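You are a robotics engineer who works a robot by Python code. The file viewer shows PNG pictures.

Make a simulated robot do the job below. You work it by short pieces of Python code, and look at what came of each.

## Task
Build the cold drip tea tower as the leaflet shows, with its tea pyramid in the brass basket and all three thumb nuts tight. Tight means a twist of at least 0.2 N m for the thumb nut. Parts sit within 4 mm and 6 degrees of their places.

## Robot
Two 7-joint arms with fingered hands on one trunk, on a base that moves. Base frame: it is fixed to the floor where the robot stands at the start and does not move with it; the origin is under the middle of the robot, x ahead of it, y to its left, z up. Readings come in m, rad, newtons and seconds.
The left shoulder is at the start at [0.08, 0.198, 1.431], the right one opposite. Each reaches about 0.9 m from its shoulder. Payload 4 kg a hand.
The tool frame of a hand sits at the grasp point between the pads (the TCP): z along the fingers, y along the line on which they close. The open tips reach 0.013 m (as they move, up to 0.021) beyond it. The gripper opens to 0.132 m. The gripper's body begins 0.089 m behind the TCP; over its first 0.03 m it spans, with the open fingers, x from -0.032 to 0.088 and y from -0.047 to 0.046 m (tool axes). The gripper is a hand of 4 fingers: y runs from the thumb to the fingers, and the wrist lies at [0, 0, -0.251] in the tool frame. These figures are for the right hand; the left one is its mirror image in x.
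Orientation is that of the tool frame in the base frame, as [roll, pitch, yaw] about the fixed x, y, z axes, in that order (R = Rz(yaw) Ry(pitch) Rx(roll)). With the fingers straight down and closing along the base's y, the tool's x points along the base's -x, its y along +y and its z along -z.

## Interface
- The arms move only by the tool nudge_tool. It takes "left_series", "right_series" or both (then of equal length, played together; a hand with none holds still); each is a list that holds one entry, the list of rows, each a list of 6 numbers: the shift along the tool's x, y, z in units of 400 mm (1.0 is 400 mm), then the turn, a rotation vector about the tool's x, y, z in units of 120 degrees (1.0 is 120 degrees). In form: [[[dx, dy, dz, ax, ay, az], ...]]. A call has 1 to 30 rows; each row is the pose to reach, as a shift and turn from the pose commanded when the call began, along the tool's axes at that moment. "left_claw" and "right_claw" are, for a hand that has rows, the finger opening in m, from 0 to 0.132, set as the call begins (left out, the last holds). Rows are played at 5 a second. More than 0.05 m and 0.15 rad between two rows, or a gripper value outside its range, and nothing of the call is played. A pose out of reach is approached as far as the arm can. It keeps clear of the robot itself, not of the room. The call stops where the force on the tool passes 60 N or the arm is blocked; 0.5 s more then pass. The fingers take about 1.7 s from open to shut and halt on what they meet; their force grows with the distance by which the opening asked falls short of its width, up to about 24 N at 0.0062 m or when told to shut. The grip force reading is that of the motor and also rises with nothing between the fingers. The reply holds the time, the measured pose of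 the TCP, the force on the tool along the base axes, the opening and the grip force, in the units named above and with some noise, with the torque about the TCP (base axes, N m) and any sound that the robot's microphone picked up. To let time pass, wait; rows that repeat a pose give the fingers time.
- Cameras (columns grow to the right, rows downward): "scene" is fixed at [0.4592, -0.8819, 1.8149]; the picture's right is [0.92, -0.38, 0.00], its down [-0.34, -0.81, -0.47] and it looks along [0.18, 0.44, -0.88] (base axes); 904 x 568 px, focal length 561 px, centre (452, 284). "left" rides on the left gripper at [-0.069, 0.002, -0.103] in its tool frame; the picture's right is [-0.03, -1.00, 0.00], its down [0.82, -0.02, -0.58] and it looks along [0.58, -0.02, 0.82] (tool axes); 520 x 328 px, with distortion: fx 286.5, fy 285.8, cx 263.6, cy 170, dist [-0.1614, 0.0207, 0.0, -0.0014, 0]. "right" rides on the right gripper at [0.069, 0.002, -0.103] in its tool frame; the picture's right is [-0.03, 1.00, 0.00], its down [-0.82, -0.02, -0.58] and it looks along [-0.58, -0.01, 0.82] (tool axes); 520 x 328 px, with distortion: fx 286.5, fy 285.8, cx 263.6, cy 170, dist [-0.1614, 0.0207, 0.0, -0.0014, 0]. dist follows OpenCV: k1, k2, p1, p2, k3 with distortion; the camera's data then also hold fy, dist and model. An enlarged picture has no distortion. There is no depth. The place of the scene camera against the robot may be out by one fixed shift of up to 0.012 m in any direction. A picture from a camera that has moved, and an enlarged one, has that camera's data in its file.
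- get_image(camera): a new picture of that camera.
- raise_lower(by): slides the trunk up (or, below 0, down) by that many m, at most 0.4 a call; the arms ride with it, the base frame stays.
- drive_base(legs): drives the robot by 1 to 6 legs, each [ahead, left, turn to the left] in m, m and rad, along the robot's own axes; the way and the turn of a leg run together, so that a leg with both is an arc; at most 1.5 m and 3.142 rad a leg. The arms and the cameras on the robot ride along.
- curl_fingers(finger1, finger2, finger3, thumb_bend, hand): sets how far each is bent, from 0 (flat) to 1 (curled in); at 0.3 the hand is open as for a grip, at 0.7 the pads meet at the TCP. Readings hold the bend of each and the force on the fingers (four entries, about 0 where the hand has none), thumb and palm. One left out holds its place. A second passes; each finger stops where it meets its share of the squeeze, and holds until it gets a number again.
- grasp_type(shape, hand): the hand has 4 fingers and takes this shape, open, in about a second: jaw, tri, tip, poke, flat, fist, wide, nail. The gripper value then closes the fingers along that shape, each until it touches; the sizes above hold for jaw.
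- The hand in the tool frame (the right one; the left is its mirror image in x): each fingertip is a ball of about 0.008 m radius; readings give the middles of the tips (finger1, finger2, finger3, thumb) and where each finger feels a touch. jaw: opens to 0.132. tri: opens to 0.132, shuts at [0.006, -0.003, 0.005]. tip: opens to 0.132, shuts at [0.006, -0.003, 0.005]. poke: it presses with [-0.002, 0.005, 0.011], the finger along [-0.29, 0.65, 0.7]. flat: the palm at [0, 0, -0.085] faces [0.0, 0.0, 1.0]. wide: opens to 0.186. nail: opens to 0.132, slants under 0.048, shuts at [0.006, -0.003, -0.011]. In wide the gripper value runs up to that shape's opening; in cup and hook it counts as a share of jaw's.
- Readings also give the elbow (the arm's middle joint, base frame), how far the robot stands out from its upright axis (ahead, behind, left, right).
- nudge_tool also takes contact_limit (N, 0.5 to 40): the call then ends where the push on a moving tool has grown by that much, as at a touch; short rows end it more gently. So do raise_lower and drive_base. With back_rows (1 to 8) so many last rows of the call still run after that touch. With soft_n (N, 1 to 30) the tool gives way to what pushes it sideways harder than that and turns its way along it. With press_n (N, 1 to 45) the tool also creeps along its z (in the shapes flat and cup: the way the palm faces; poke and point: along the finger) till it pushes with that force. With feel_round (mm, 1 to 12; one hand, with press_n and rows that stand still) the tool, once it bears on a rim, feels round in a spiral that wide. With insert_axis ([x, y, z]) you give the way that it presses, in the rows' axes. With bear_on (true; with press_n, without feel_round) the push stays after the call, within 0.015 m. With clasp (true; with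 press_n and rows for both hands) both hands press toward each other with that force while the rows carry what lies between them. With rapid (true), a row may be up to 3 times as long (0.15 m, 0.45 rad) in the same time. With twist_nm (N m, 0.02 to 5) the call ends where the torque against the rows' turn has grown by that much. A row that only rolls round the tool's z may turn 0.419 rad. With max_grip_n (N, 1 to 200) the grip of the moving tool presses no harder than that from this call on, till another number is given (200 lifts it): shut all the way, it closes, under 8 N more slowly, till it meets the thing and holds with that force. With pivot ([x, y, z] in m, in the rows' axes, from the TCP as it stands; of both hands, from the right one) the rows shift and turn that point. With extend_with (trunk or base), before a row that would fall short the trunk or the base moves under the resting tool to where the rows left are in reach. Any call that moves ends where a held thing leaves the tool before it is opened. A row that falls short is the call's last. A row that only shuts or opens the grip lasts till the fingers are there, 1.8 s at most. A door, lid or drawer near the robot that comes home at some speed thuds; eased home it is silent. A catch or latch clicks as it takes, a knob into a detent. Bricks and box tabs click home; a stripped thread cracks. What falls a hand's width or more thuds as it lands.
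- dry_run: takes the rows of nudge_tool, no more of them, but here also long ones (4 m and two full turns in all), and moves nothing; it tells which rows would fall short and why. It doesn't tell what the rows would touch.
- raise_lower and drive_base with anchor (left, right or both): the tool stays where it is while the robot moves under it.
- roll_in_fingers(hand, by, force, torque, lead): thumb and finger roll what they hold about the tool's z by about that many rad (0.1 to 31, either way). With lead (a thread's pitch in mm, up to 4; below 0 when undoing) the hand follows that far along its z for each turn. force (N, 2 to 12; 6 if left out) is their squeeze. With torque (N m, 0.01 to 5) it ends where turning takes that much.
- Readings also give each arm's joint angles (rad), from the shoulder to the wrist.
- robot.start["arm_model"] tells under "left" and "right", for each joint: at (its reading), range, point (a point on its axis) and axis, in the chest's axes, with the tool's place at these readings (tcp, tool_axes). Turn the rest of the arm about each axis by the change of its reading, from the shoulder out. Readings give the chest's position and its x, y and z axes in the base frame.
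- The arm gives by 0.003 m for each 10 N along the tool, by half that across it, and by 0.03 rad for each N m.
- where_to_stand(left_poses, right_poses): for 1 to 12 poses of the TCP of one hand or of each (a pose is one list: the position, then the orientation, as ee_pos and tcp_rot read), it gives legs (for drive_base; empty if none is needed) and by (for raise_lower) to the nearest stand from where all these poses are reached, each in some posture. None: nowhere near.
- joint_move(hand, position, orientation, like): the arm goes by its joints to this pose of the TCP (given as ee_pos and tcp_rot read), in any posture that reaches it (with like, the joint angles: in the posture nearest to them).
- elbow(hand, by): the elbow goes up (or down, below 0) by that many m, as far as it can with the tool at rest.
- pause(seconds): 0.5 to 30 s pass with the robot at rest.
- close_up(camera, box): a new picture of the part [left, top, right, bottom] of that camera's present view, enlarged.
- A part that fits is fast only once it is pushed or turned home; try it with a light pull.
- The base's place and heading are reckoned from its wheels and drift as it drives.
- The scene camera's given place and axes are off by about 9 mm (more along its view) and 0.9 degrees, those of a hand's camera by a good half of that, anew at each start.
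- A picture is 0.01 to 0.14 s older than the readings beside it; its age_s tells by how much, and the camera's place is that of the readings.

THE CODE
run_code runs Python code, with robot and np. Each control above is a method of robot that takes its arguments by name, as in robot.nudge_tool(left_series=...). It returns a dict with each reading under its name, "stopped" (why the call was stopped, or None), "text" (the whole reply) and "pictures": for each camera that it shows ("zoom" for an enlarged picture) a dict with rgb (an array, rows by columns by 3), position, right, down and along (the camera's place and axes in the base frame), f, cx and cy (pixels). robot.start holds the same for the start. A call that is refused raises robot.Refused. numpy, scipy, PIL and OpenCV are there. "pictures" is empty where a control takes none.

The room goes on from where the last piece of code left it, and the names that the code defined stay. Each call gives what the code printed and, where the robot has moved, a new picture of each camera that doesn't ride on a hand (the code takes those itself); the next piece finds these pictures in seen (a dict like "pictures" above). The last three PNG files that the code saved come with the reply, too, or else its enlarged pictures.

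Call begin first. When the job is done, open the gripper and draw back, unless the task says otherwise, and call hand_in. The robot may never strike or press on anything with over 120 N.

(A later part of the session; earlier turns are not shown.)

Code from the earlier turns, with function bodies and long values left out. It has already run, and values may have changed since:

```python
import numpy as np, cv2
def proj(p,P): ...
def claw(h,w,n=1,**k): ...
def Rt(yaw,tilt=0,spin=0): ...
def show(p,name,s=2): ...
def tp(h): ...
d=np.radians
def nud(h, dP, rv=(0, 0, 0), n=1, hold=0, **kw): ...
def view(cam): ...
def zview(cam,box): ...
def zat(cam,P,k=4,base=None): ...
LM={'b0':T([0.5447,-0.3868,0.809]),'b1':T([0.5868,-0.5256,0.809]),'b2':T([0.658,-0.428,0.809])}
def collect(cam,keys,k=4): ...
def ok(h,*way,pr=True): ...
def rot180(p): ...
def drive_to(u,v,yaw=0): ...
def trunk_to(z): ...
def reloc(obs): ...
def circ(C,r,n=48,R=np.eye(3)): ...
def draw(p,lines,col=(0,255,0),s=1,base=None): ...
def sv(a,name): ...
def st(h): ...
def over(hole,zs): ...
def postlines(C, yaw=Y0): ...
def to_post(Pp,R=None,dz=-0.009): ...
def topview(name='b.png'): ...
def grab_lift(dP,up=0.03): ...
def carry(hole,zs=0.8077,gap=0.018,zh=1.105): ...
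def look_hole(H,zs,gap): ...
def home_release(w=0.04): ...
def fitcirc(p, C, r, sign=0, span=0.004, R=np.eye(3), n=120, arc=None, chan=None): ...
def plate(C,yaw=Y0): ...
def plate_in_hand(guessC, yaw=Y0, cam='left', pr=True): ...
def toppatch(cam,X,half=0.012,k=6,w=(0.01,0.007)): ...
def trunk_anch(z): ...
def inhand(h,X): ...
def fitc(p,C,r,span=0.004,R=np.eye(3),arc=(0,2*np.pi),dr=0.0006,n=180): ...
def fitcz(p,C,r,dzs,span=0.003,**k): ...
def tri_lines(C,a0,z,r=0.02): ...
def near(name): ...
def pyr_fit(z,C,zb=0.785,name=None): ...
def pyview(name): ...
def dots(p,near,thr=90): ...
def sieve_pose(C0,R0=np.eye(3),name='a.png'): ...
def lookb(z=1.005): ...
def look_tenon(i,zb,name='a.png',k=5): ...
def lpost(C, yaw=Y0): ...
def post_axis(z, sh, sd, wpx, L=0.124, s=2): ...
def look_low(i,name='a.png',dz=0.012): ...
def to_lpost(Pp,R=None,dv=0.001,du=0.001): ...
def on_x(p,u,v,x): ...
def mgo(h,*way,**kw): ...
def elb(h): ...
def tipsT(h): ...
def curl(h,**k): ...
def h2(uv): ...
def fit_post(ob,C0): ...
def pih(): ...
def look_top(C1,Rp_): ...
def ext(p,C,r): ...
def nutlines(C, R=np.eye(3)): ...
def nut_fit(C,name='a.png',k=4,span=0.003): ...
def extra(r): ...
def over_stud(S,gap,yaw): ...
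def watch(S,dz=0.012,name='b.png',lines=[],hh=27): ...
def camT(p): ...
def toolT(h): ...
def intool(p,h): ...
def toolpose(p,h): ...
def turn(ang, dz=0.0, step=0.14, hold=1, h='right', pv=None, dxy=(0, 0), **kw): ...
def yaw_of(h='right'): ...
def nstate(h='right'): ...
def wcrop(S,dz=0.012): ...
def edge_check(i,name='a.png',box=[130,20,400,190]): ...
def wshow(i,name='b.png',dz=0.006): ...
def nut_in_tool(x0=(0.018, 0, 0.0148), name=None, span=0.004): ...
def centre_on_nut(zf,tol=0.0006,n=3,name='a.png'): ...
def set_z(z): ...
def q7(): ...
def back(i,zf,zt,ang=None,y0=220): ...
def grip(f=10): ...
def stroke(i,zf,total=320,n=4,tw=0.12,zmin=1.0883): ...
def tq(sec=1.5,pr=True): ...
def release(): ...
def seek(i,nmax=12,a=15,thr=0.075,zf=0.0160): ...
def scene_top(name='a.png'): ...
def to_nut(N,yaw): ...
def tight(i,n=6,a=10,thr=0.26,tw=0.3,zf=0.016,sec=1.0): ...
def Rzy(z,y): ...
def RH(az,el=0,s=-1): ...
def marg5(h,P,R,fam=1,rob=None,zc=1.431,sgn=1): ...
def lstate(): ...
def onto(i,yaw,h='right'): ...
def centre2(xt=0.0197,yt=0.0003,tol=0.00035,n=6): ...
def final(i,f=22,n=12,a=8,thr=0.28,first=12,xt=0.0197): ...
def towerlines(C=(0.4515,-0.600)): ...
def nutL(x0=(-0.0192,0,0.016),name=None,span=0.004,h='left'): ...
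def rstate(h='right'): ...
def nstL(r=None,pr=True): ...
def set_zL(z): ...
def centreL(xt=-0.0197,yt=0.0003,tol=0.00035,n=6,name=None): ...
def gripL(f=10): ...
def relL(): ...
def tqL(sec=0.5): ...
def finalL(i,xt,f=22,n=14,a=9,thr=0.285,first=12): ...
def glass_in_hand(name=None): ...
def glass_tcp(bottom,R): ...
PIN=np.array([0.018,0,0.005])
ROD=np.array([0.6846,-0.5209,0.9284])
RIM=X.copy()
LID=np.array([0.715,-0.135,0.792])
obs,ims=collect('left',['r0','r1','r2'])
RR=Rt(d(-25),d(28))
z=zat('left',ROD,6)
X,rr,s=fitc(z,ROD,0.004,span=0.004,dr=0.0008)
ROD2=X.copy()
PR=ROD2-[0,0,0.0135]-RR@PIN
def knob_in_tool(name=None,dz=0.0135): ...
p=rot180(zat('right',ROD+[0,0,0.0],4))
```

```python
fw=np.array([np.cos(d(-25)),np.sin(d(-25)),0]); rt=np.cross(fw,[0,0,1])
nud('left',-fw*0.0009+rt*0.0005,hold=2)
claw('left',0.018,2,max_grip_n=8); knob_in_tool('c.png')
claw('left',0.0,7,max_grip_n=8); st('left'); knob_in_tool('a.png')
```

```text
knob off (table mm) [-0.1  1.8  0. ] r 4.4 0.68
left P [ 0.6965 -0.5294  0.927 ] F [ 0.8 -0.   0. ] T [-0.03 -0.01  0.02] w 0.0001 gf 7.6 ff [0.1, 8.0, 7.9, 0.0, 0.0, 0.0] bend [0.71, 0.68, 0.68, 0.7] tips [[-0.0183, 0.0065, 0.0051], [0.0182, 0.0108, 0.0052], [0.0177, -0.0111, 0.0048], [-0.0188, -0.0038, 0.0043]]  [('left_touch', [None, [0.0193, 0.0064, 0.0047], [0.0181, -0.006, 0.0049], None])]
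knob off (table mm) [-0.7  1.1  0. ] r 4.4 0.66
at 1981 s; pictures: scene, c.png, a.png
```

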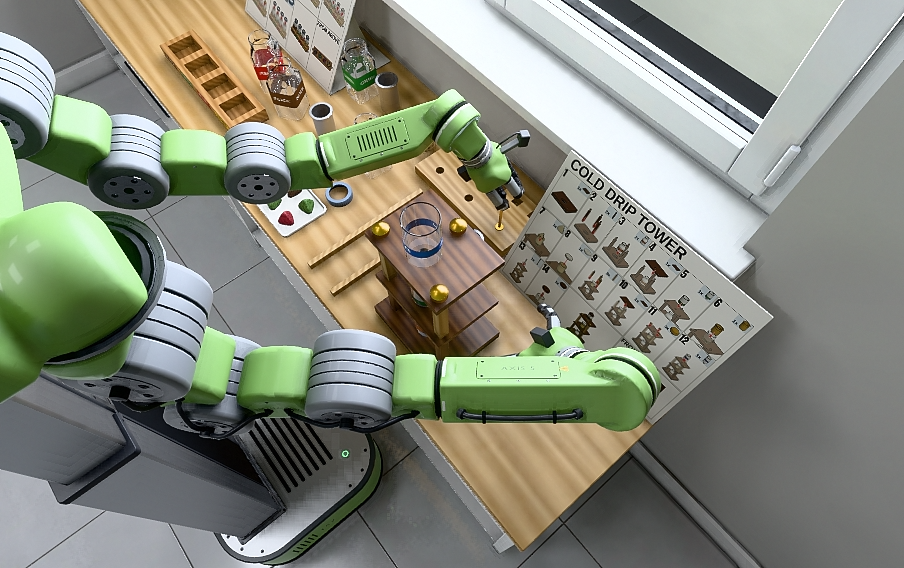

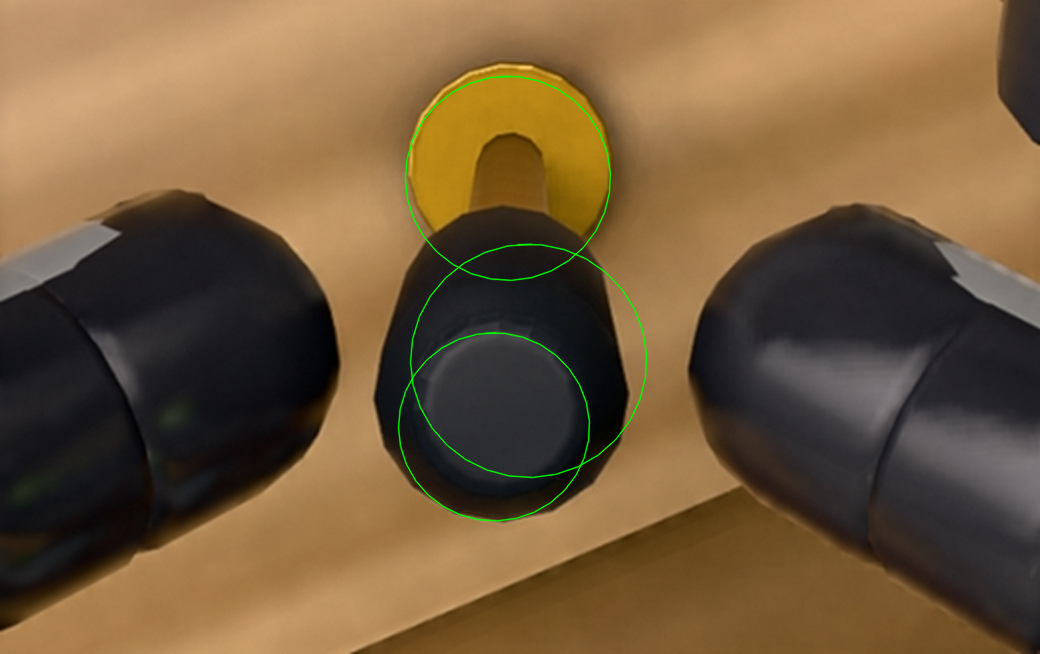

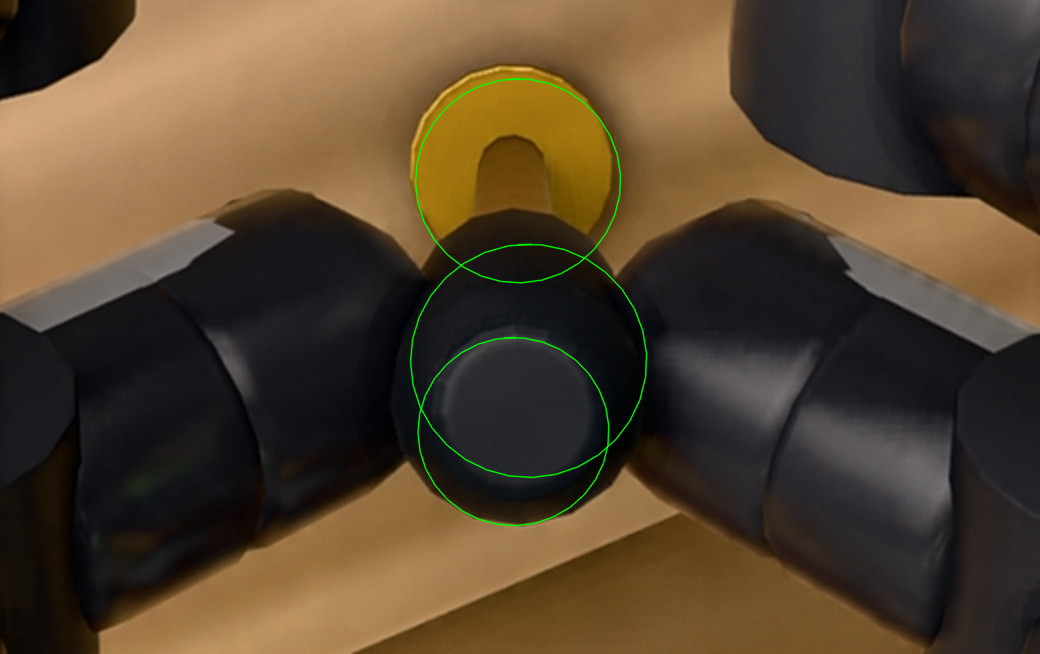

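```python
nud('left',[0,0,0.008],n=4,hold=1,contact_limit=5); st('left'); knob_in_tool('c.png')
nud('left',[0,0,0.028],n=7,hold=2,contact_limit=5); st('left'); knob_in_tool('a.png')
P,R=tp('left'); pin=P+R@PIN
p=rot180(zat('right',pin-[0,0,0.07],2.5)); sv(draw(p,[(pin,pin-[0,0,0.13])]+circ(pin-[0,0,0.105],0.009),s=2),'b.png')
```

```text
left P [ 0.6964 -0.53    0.9363] F [-0.8 -0.3  0.8] T [0.04 0.01 0.01] w 0.0001 gf 8.6 ff [0.0, 7.9, 7.8, 0.0, 0.1, 0.1] bend [0.71, 0.68, 0.68, 0.7] tips [[-0.0183, 0.0065, 0.0051], [0.0182, 0.0108, 0.0052], [0.0177, -0.0111, 0.0048], [-0.0188, -0.0038, 0.0043]]  [('left_touch', [None, [0.0195, 0.0055, 0.0049], [0.0184, -0.0055, 0.005], None])]
knob off (table mm) [-0.5  1.3 -0. ] r 4.4 0.67
left P [ 0.6972 -0.5295  0.9649] F [-0.1 -0.5 -0.6] T [-0.03 -0.01  0.  ] w 0.0001 gf 8.0 ff [0.1, 7.9, 7.9, 0.0, 0.0, 0.1] bend [0.71, 0.68, 0.68, 0.7] tips [[-0.0183, 0.0065, 0.0051], [0.0182, 0.0108, 0.0052], [0.0177, -0.0111, 0.0048], [-0.0188, -0.0038, 0.0043]]  [('left_touch', [None, [0.0196, 0.0057, 0.0047], [0.0176, -0.0058, 0.0053], None])]
knob off (table mm) [ 0.1  0.5 -0. ] r 3.6 0.65
at 1985 s; pictures: scene, c.png, a.png, b.png
```

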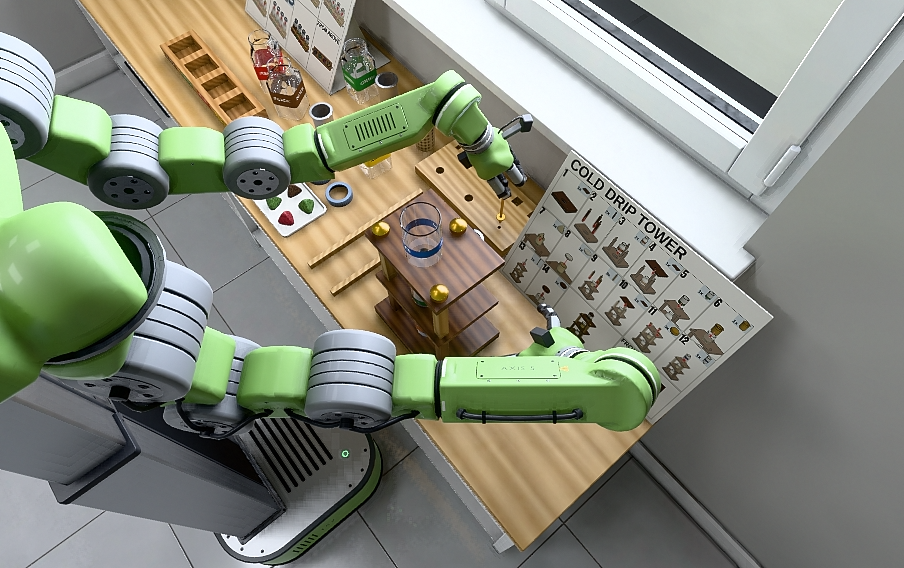

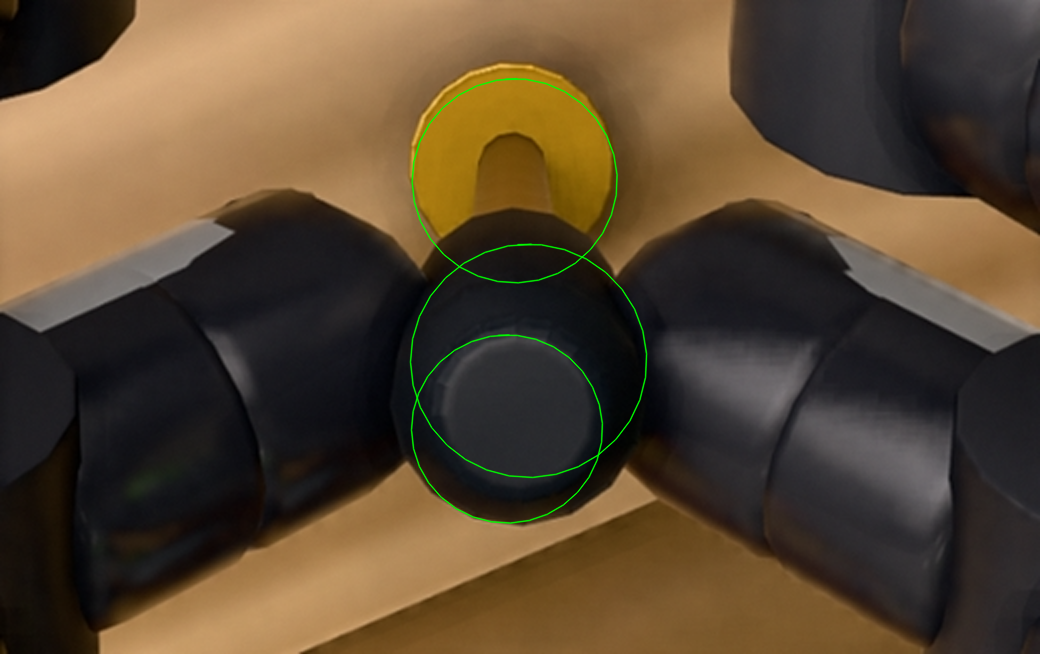

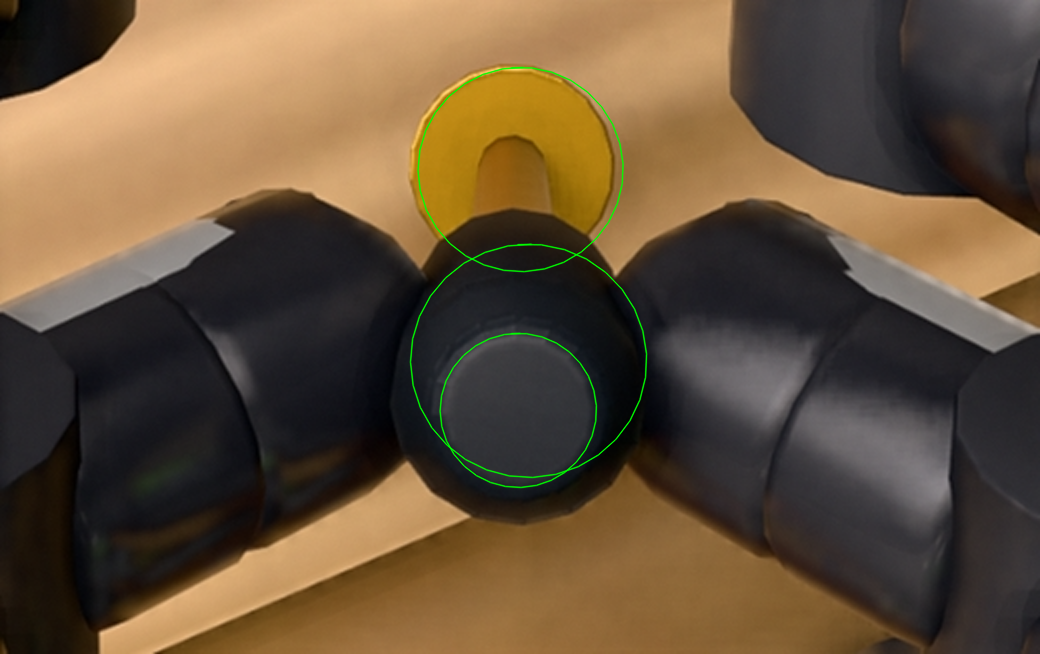

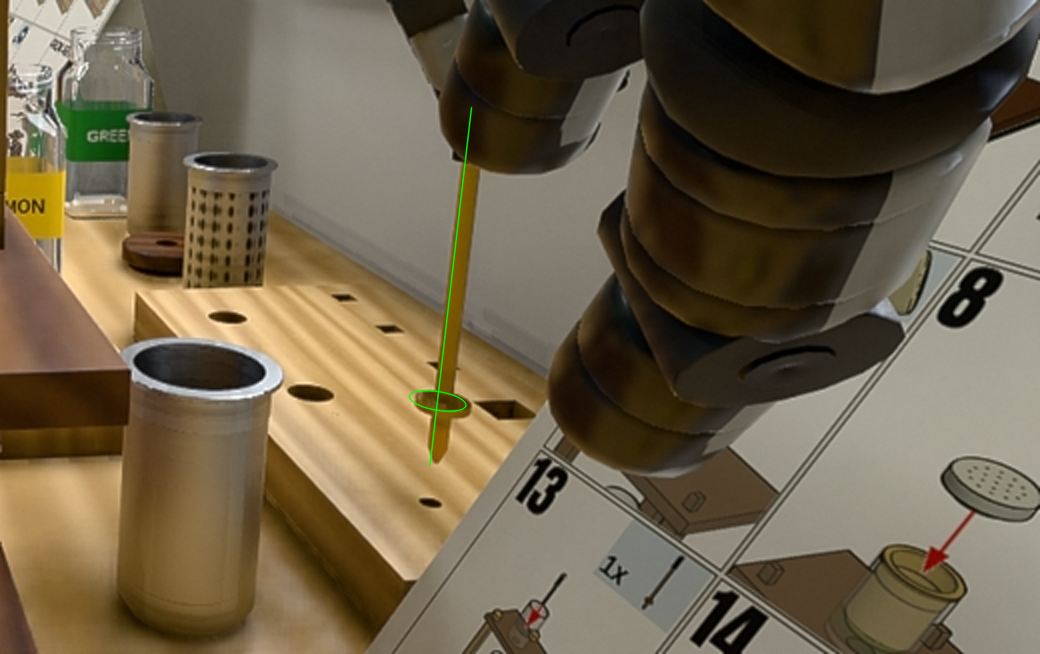

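```python
mgo('left',np.array([0.69,-0.50,1.02]),np.array([0.64,-0.43,1.09]),step=0.015)
trunk_to(1.43)
RR2=Rt(d(-30),d(28))
def rod_tcp(P,R=None): return np.array(P)-(RR2 if R is None else R)@PIN
way=[(rod_tcp([0.60,-0.46,1.29]),RR2),(rod_tcp([0.53,-0.53,1.303]),RR2),(rod_tcp([RIM[0],RIM[1],1.303]),RR2)]
print([marg5('left',*w)[0] for w in way], ok('left',*way))
mgo('left',*way[:2],step=0.012); knob_in_tool('a.png')
P,R=tp('left'); pin=P+R@PIN; print(pin)
p=rot180(view('right')); sv(draw(p,[(pin,pin-[0,0,0.129])]+circ(RIM,0.029),s=2),'b.png')
```

```text
left at [ 0.6398 -0.4304  1.0903] err mm [ 0.2  0.4 -0.3] deg [ 0. -0.  0.] F [ 0.3 -0.3 -0.4] w 0.0001
trunk None  1.4258
[0.34, 0.22, 0.17] True
left at [ 0.5438 -0.536   1.3135] err mm [-2.  -0.8  2.4] deg [0.1 0.3 0.4] F [-0.1 -0.9 -0.9] w 0.0001
knob off (table mm) [-0.2  1.4 -0. ] r 4.4 0.63
[ 0.5322 -0.5291  1.3006]
at 1995 s; pictures: scene, a.png, b.png
```

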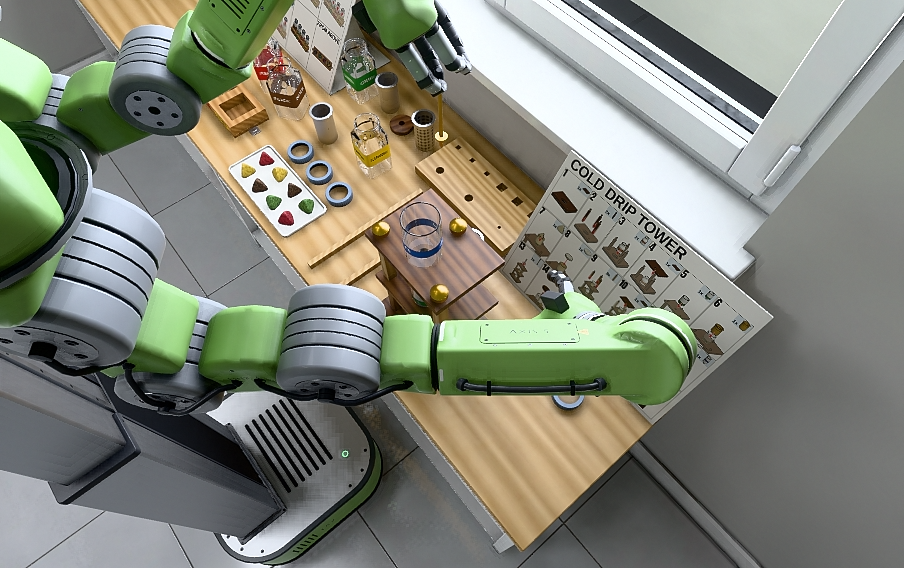

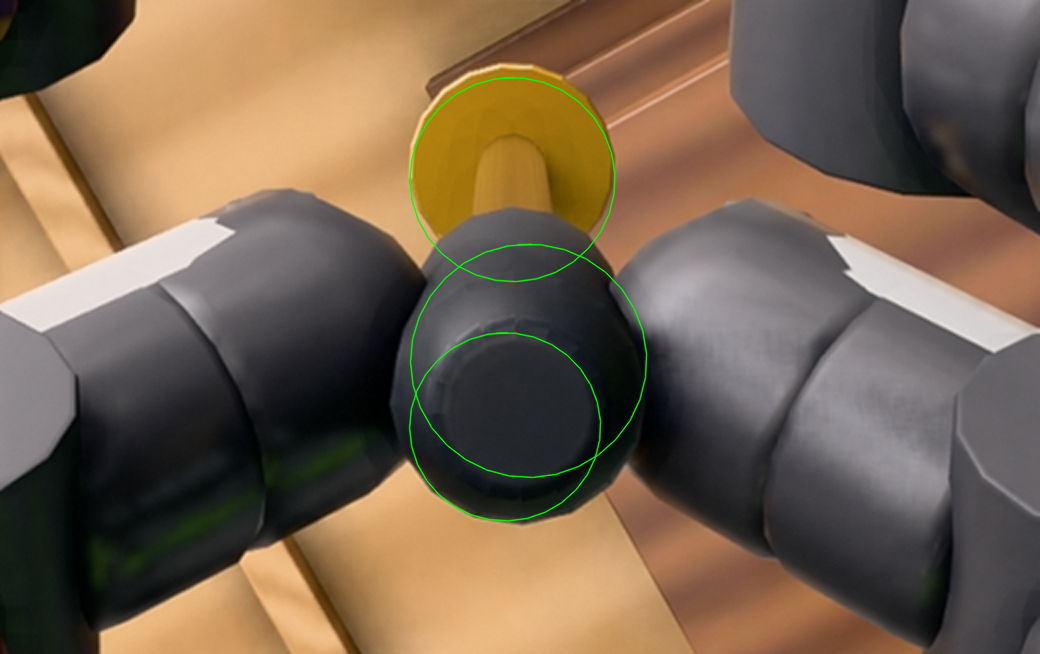

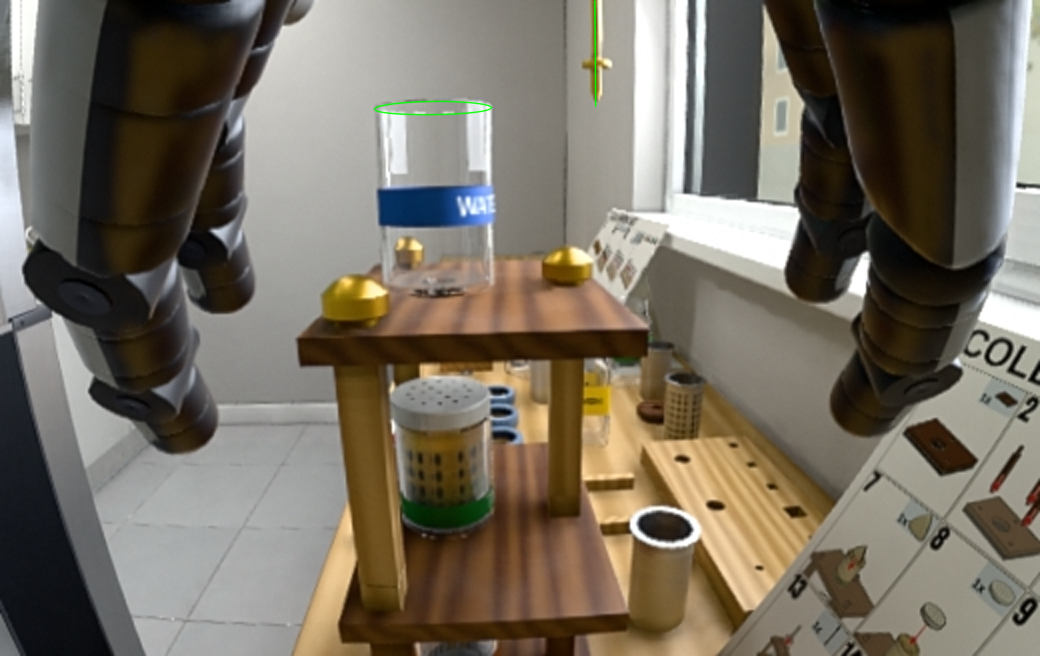

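```python
mgo('left',(rod_tcp([0.50,-0.555,1.306]),RR2),(rod_tcp([RIM[0],RIM[1],1.306]),RR2),step=0.01)
def rodcheck(na='a.png',nb='b.png'):
    z=zat('left',RIM,2.4); X,rr,s=fitc(z,RIM,0.0267,span=0.005,dr=0.0006); Pz,Rz_=toolpose(z,'left'); pin=Pz+Rz_@PIN
    D,r2,s2=fitc(z,pin-[0,0,0.104],0.009,span=0.004,dr=0.0005,arc=(d(-110),d(50)))
    print('rim',X,round(rr*1000,1),s,'pinch',pin,'disc',D,round(r2*1000,1),s2,'disc-rim mm',((D-X)[:2]*1000).round(1))
    sv(draw(z,circ(X,rr)+circ(D,r2)+circ(X-[0,0,0.087],0.0035),s=2),na)
    p=rot180(zat('right',np.r_[RIM[:2],1.125],2.6)); show(p,nb); return X,D
X,D=rodcheck('c.png','b.png')
e=(X-D)[:2]
if np.abs(e).max()<0.006:
    nud('left',[e[0],e[1],-0.085],n=17,hold=1,contact_limit=2.5); st('left')
    X,D=rodcheck()
```

```text
left at [ 0.4469 -0.6071  1.3179] err mm [-0.1 -0.7  1. ] deg [-0.   0.2  0.1] F [-0.5 -0.  -0.5] w 0.0001
rim [ 0.4352 -0.6024  1.1626] 26.9 0.35 pinch [ 0.436  -0.6019  1.3056] disc [ 0.4362 -0.6009  1.2016] 8.7 0.61 disc-rim mm [1.  1.5]
left P [ 0.4467 -0.6083  1.2343] F [ 0.3 -0.5  0.6] T [-0.02 -0.02  0.  ] w 0.0001 gf 8.1 ff [0.0, 7.8, 7.9, 0.0, 0.0, 0.0] bend [0.71, 0.68, 0.68, 0.7] tips [[-0.0183, 0.0065, 0.0051], [0.0182, 0.0108, 0.0052], [0.0177, -0.0111, 0.0048], [-0.0188, -0.0038, 0.0043]]  [('left_touch', [None, [0.0192, 0.0058, 0.0056], [0.0176, -0.0063, 0.0052], None])]
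rim [ 0.4342 -0.6018  1.1626] 26.5 0.44 pinch [ 0.4336 -0.6022  1.2207] disc [ 0.4339 -0.6013  1.1167] 8.7 0.64 disc-rim mm [-0.3  0.5]
at 2003 s; pictures: scene, c.png, a.png, b.png
```

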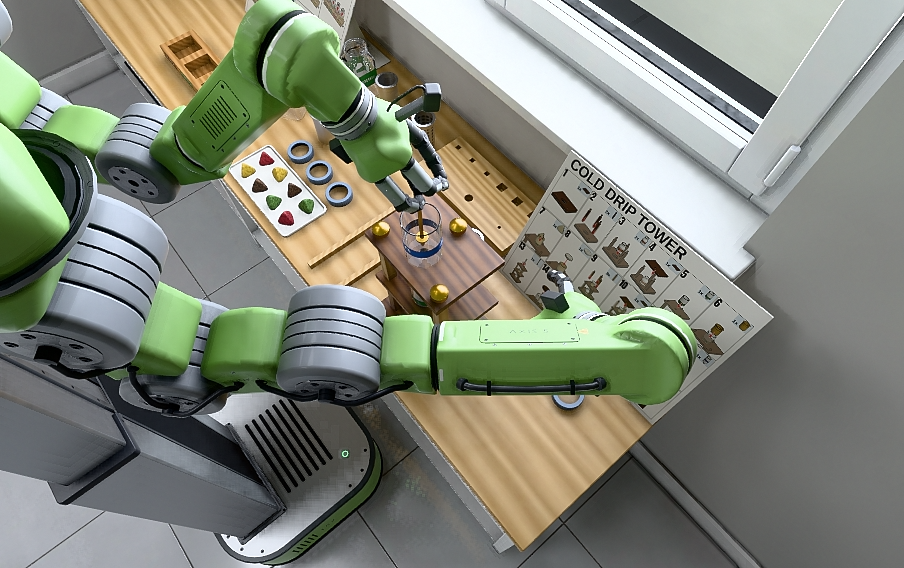

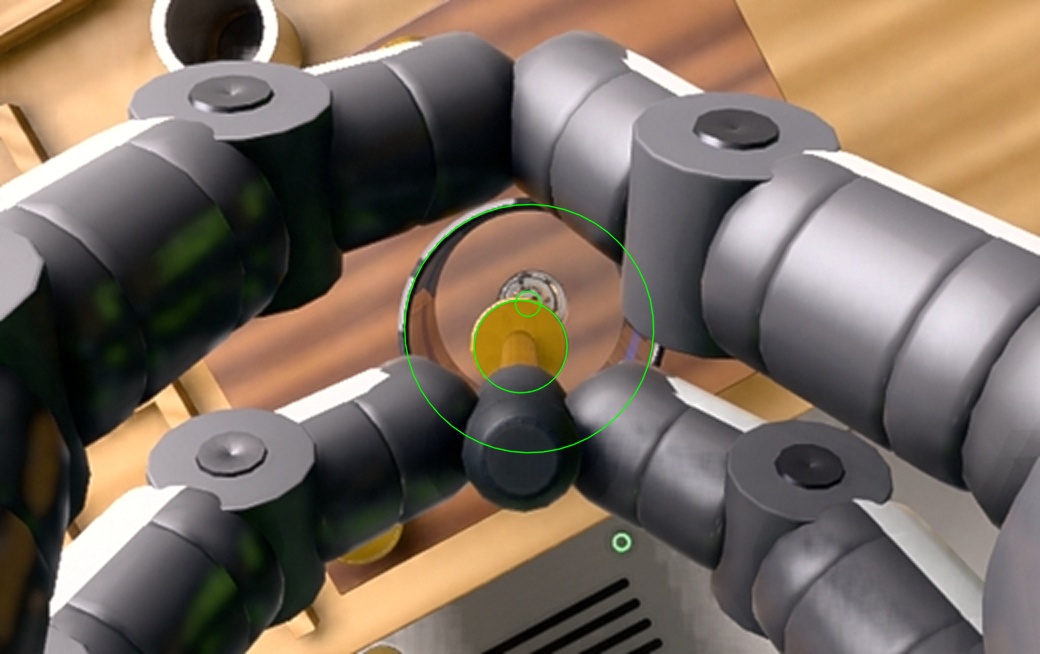

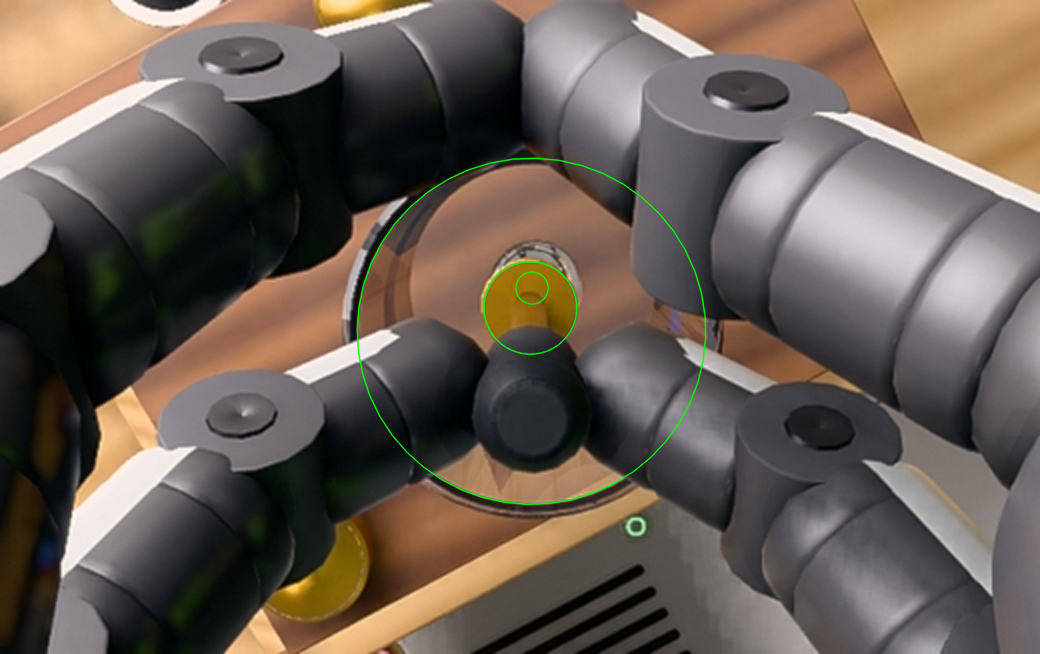

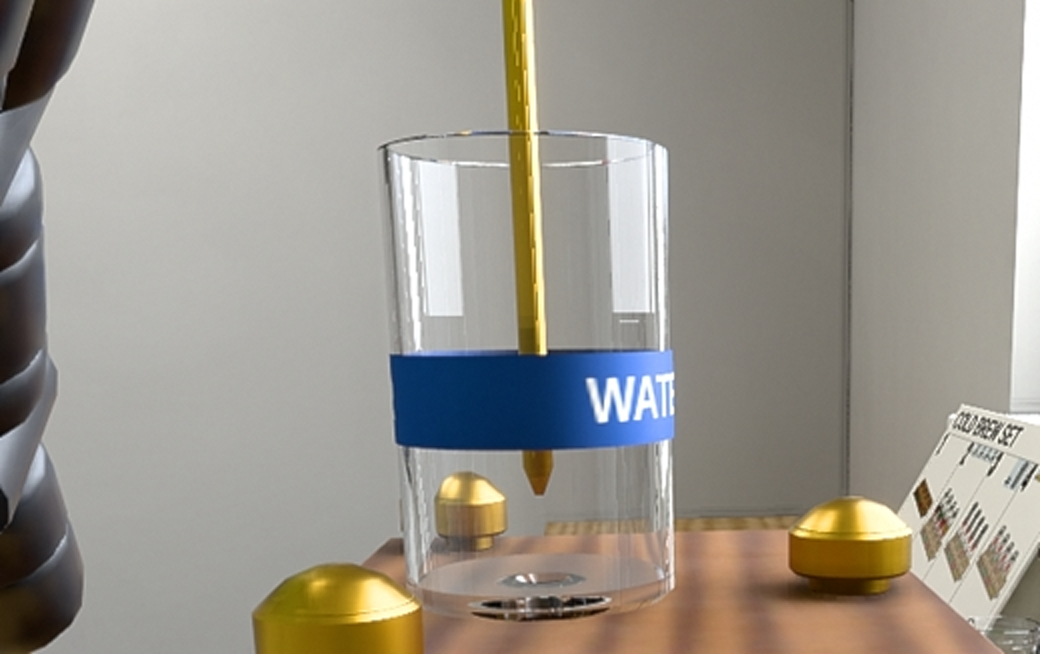

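```python
r=nud('left',[0.0002,-0.0004,-0.026],n=13,hold=1,contact_limit=2); st('left')
p=rot180(zat('right',np.r_[RIM[:2],1.085],5)); show(p,'c.png')
if not r['stopped']:
    r=nud('left',[0,0,-0.015],n=15,hold=1,contact_limit=2); st('left')
X,D=rodcheck()
```

```text
left P [ 0.4459 -0.6087  1.208 ] F [-0.4 -0.5 -0.7] T [ 0.   -0.06  0.  ] w 0.0001 gf 7.9 ff [0.0, 8.0, 7.9, 0.0, 0.0, 0.0] bend [0.71, 0.68, 0.68, 0.7] tips [[-0.0183, 0.0065, 0.0051], [0.0182, 0.0108, 0.0052], [0.0177, -0.0111, 0.0048], [-0.0188, -0.0038, 0.0043]]  [('left_touch', [None, [0.0191, 0.0057, 0.0049], [0.0179, -0.0062, 0.005], None])]
  ! stopped in row 16 (left hand): the force on the tool changed by as much as was asked; the commanded pose now lies on the row's line, as far along as the tool got stopped in row 16 (left hand): the force on the tool changed by as much as was asked; the commanded pose now lies on the row's line, as far along as the tool got
left P [ 0.4459 -0.6091  1.1952] F [0.5 0.2 1. ] T [-0.03  0.03  0.03] w 0.0001 gf 7.9 ff [0.1, 8.1, 7.9, 0.0, 0.1, 0.0] bend [0.71, 0.68, 0.68, 0.7] tips [[-0.0183, 0.0065, 0.0051], [0.0182, 0.0108, 0.0052], [0.0177, -0.0111, 0.0048], [-0.0188, -0.0038, 0.0043]] stopped in row 16 (left hand): the force on the tool changed by as much as was asked; the commanded pose now lies on the row's line, as far along as the tool got [('left_touch', [None, [0.0189, 0.0061, 0.004], [0.0183, -0.0066, 0.0043], None])]
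rim [ 0.4334 -0.6019  1.1626] 27.0 0.54 pinch [ 0.4332 -0.6031  1.1835] disc [ 0.4337 -0.602   1.0795] 8.8 0.65 disc-rim mm [ 0.3 -0.1]
at 2010 s; pictures: scene, c.png, a.png, b.png
```

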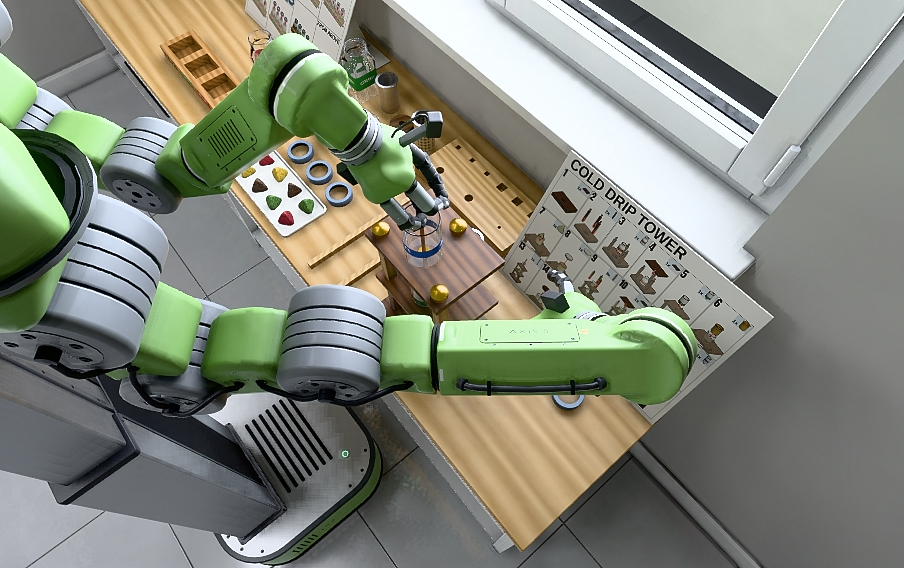

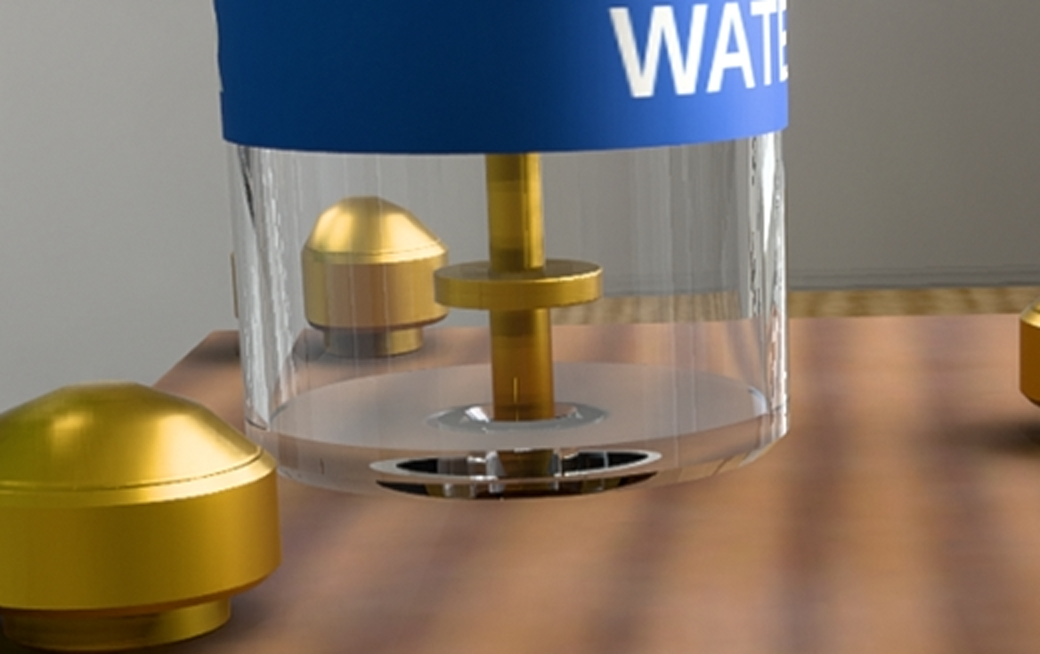

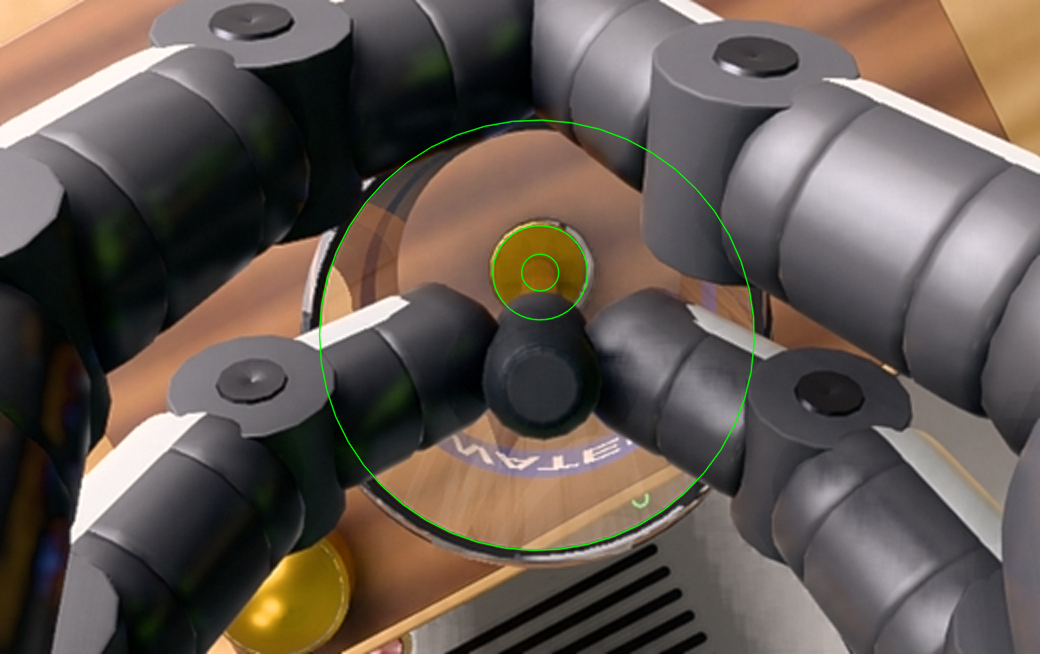

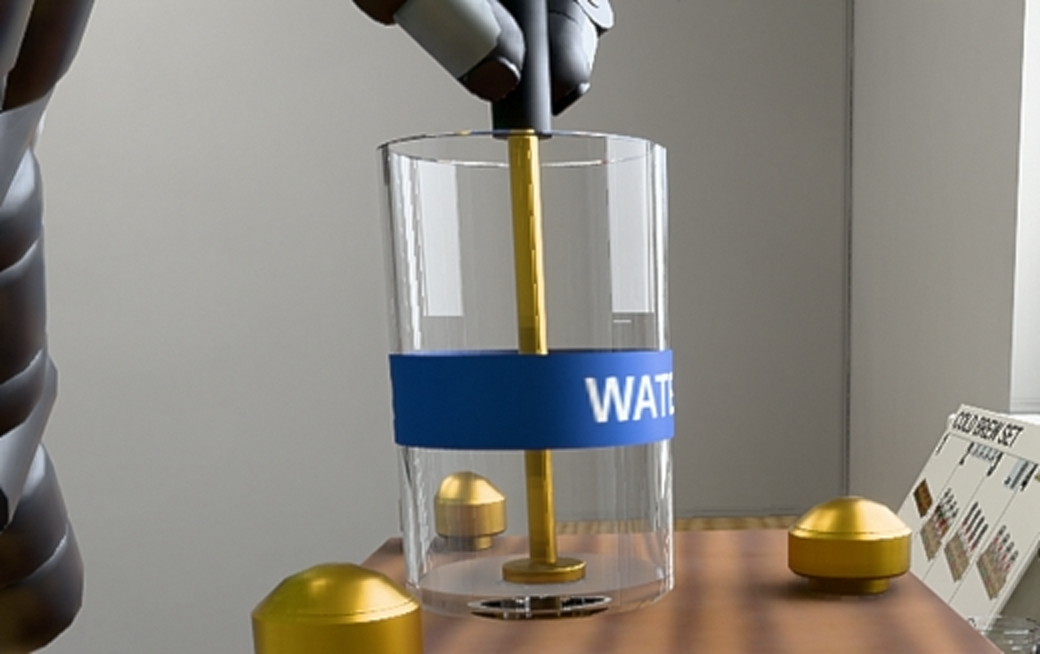

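```python
nud('left',[0,0,0.0004])
claw('left',0.013,2); claw('left',0.020,2); claw('left',0.032,2); st('left')
nud('left',[0,0,0.04],n=8,hold=1,contact_limit=2.5); st('left')
z=zat('left',RIM,2.4); X,rr,s=fitc(z,RIM,0.0267,span=0.005,dr=0.0006); print(X,rr,s)
KT=np.r_[X[:2],1.1965]; K,r2,s2=fitc(zat('left',KT,6),KT,0.0036,span=0.005,dr=0.0003); print(K,r2,s2,(K-X)*1000)
sv(draw(z,circ(X,rr)+circ(K,r2),s=2),'a.png')
p=rot180(zat('right',np.r_[RIM[:2],1.135],2.3)); show(p,'b.png'); RIM=X.copy(); KNOB=K.copy()
```

```text
left P [ 0.4461 -0.6096  1.1955] F [0.5 0.3 0. ] T [ 0.02 -0.02 -0.03] w 0.0312 gf 0.1 ff [0.0, 0.0, 0.1, 0.0, 0.0, 0.0] bend [0.6, 0.6, 0.6, 0.61] tips [[-0.0174, 0.024, 0.0057], [0.0181, 0.0241, 0.006], [0.0179, -0.0242, 0.0051], [-0.0192, -0.0241, 0.0049]]  []
left P [ 0.4459 -0.61    1.2349] F [ 0.5  0.3 -0.1] T [-0.01  0.   -0.02] w 0.0312 gf 0.1 ff [0.0, 0.0, 0.0, 0.0, 0.0, 0.0] bend [0.6, 0.6, 0.6, 0.61] tips [[-0.0174, 0.024, 0.0057], [0.0181, 0.0241, 0.006], [0.0179, -0.0242, 0.0051], [-0.0192, -0.0241, 0.0049]]  []
[ 0.4341 -0.6024  1.1626] 0.0267 0.65
[ 0.4346 -0.6029  1.1965] 0.0036 0.6 [ 0.5 -0.5 33.9]
at 2016 s; pictures: scene, a.png, b.png
```

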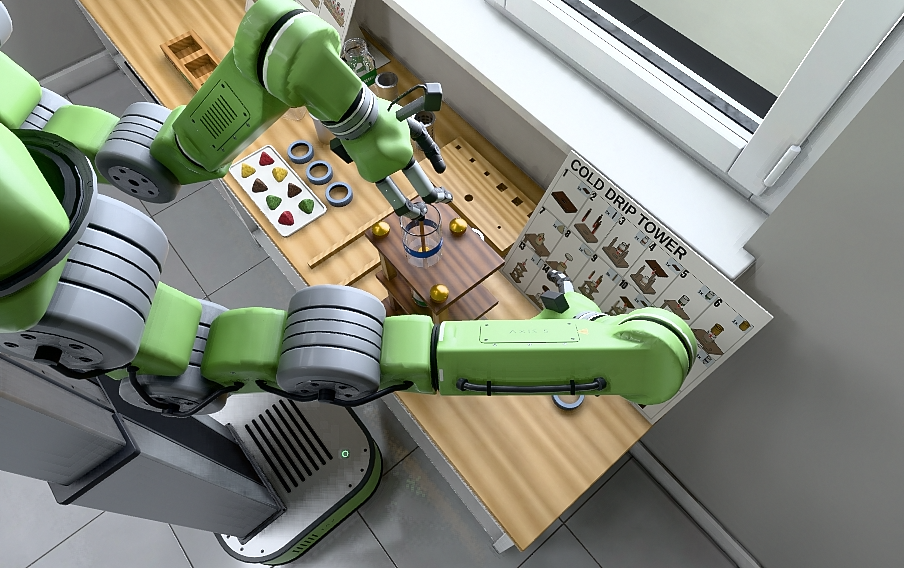

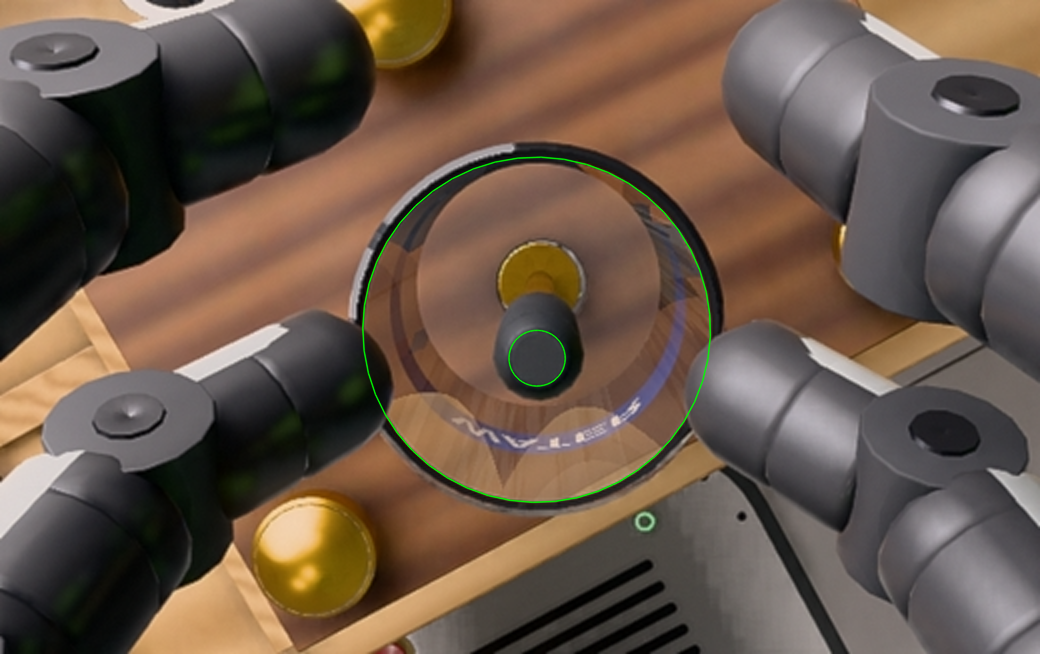

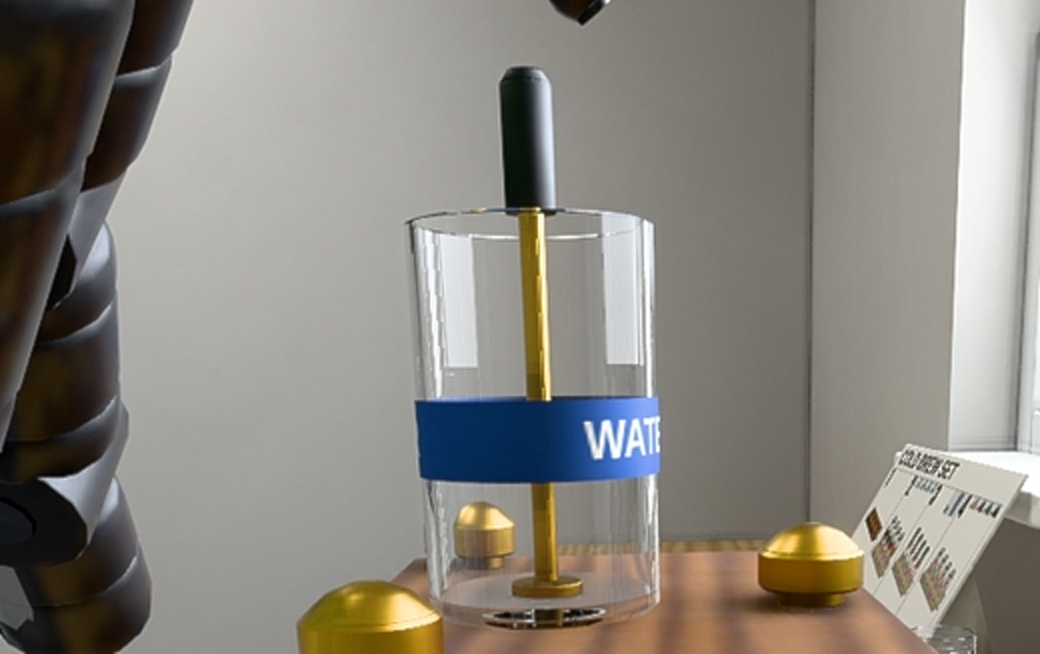

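```python
mgo('left',(np.array([0.54,-0.51,1.25]),Rt(d(-20),d(30))),(np.array([0.62,-0.33,1.18]),Rt(d(0),d(33))),(np.array([0.68,-0.16,1.12]),Rt(d(5),d(35))),step=0.03,claw=0.12)
trunk_to(1.29); print(tp('left')[0],elb('left'),tp('right')[0],elb('right'))
p=view('left'); show(p,'a.png')
z=zat('left',LID,3); X,rr,s=fitc(z,np.r_[LID[:2],0.794],0.029,span=0.008,dr=0.003); print(X,rr,s); sv(draw(z,circ(X,rr),s=2),'b.png')
z2=zat('scene',LID,6); show(z2,'c.png',1)
```

```text
left at [ 0.6813 -0.1603  1.1213] err mm [-1.3  0.3 -1.3] deg [0.1 0.1 0.1] F [-0.2 -1.1  0. ] w 0.1193
trunk None  1.2912
[ 0.6808 -0.1614  0.9907] [ 0.256 -0.206  1.064] [ 0.4648 -0.7805  0.9677] [ 0.225 -0.741  1.169]
[ 0.7104 -0.143   0.794 ] 0.031 0.32
at 2023 s; pictures: scene, a.png, b.png, c.png
```

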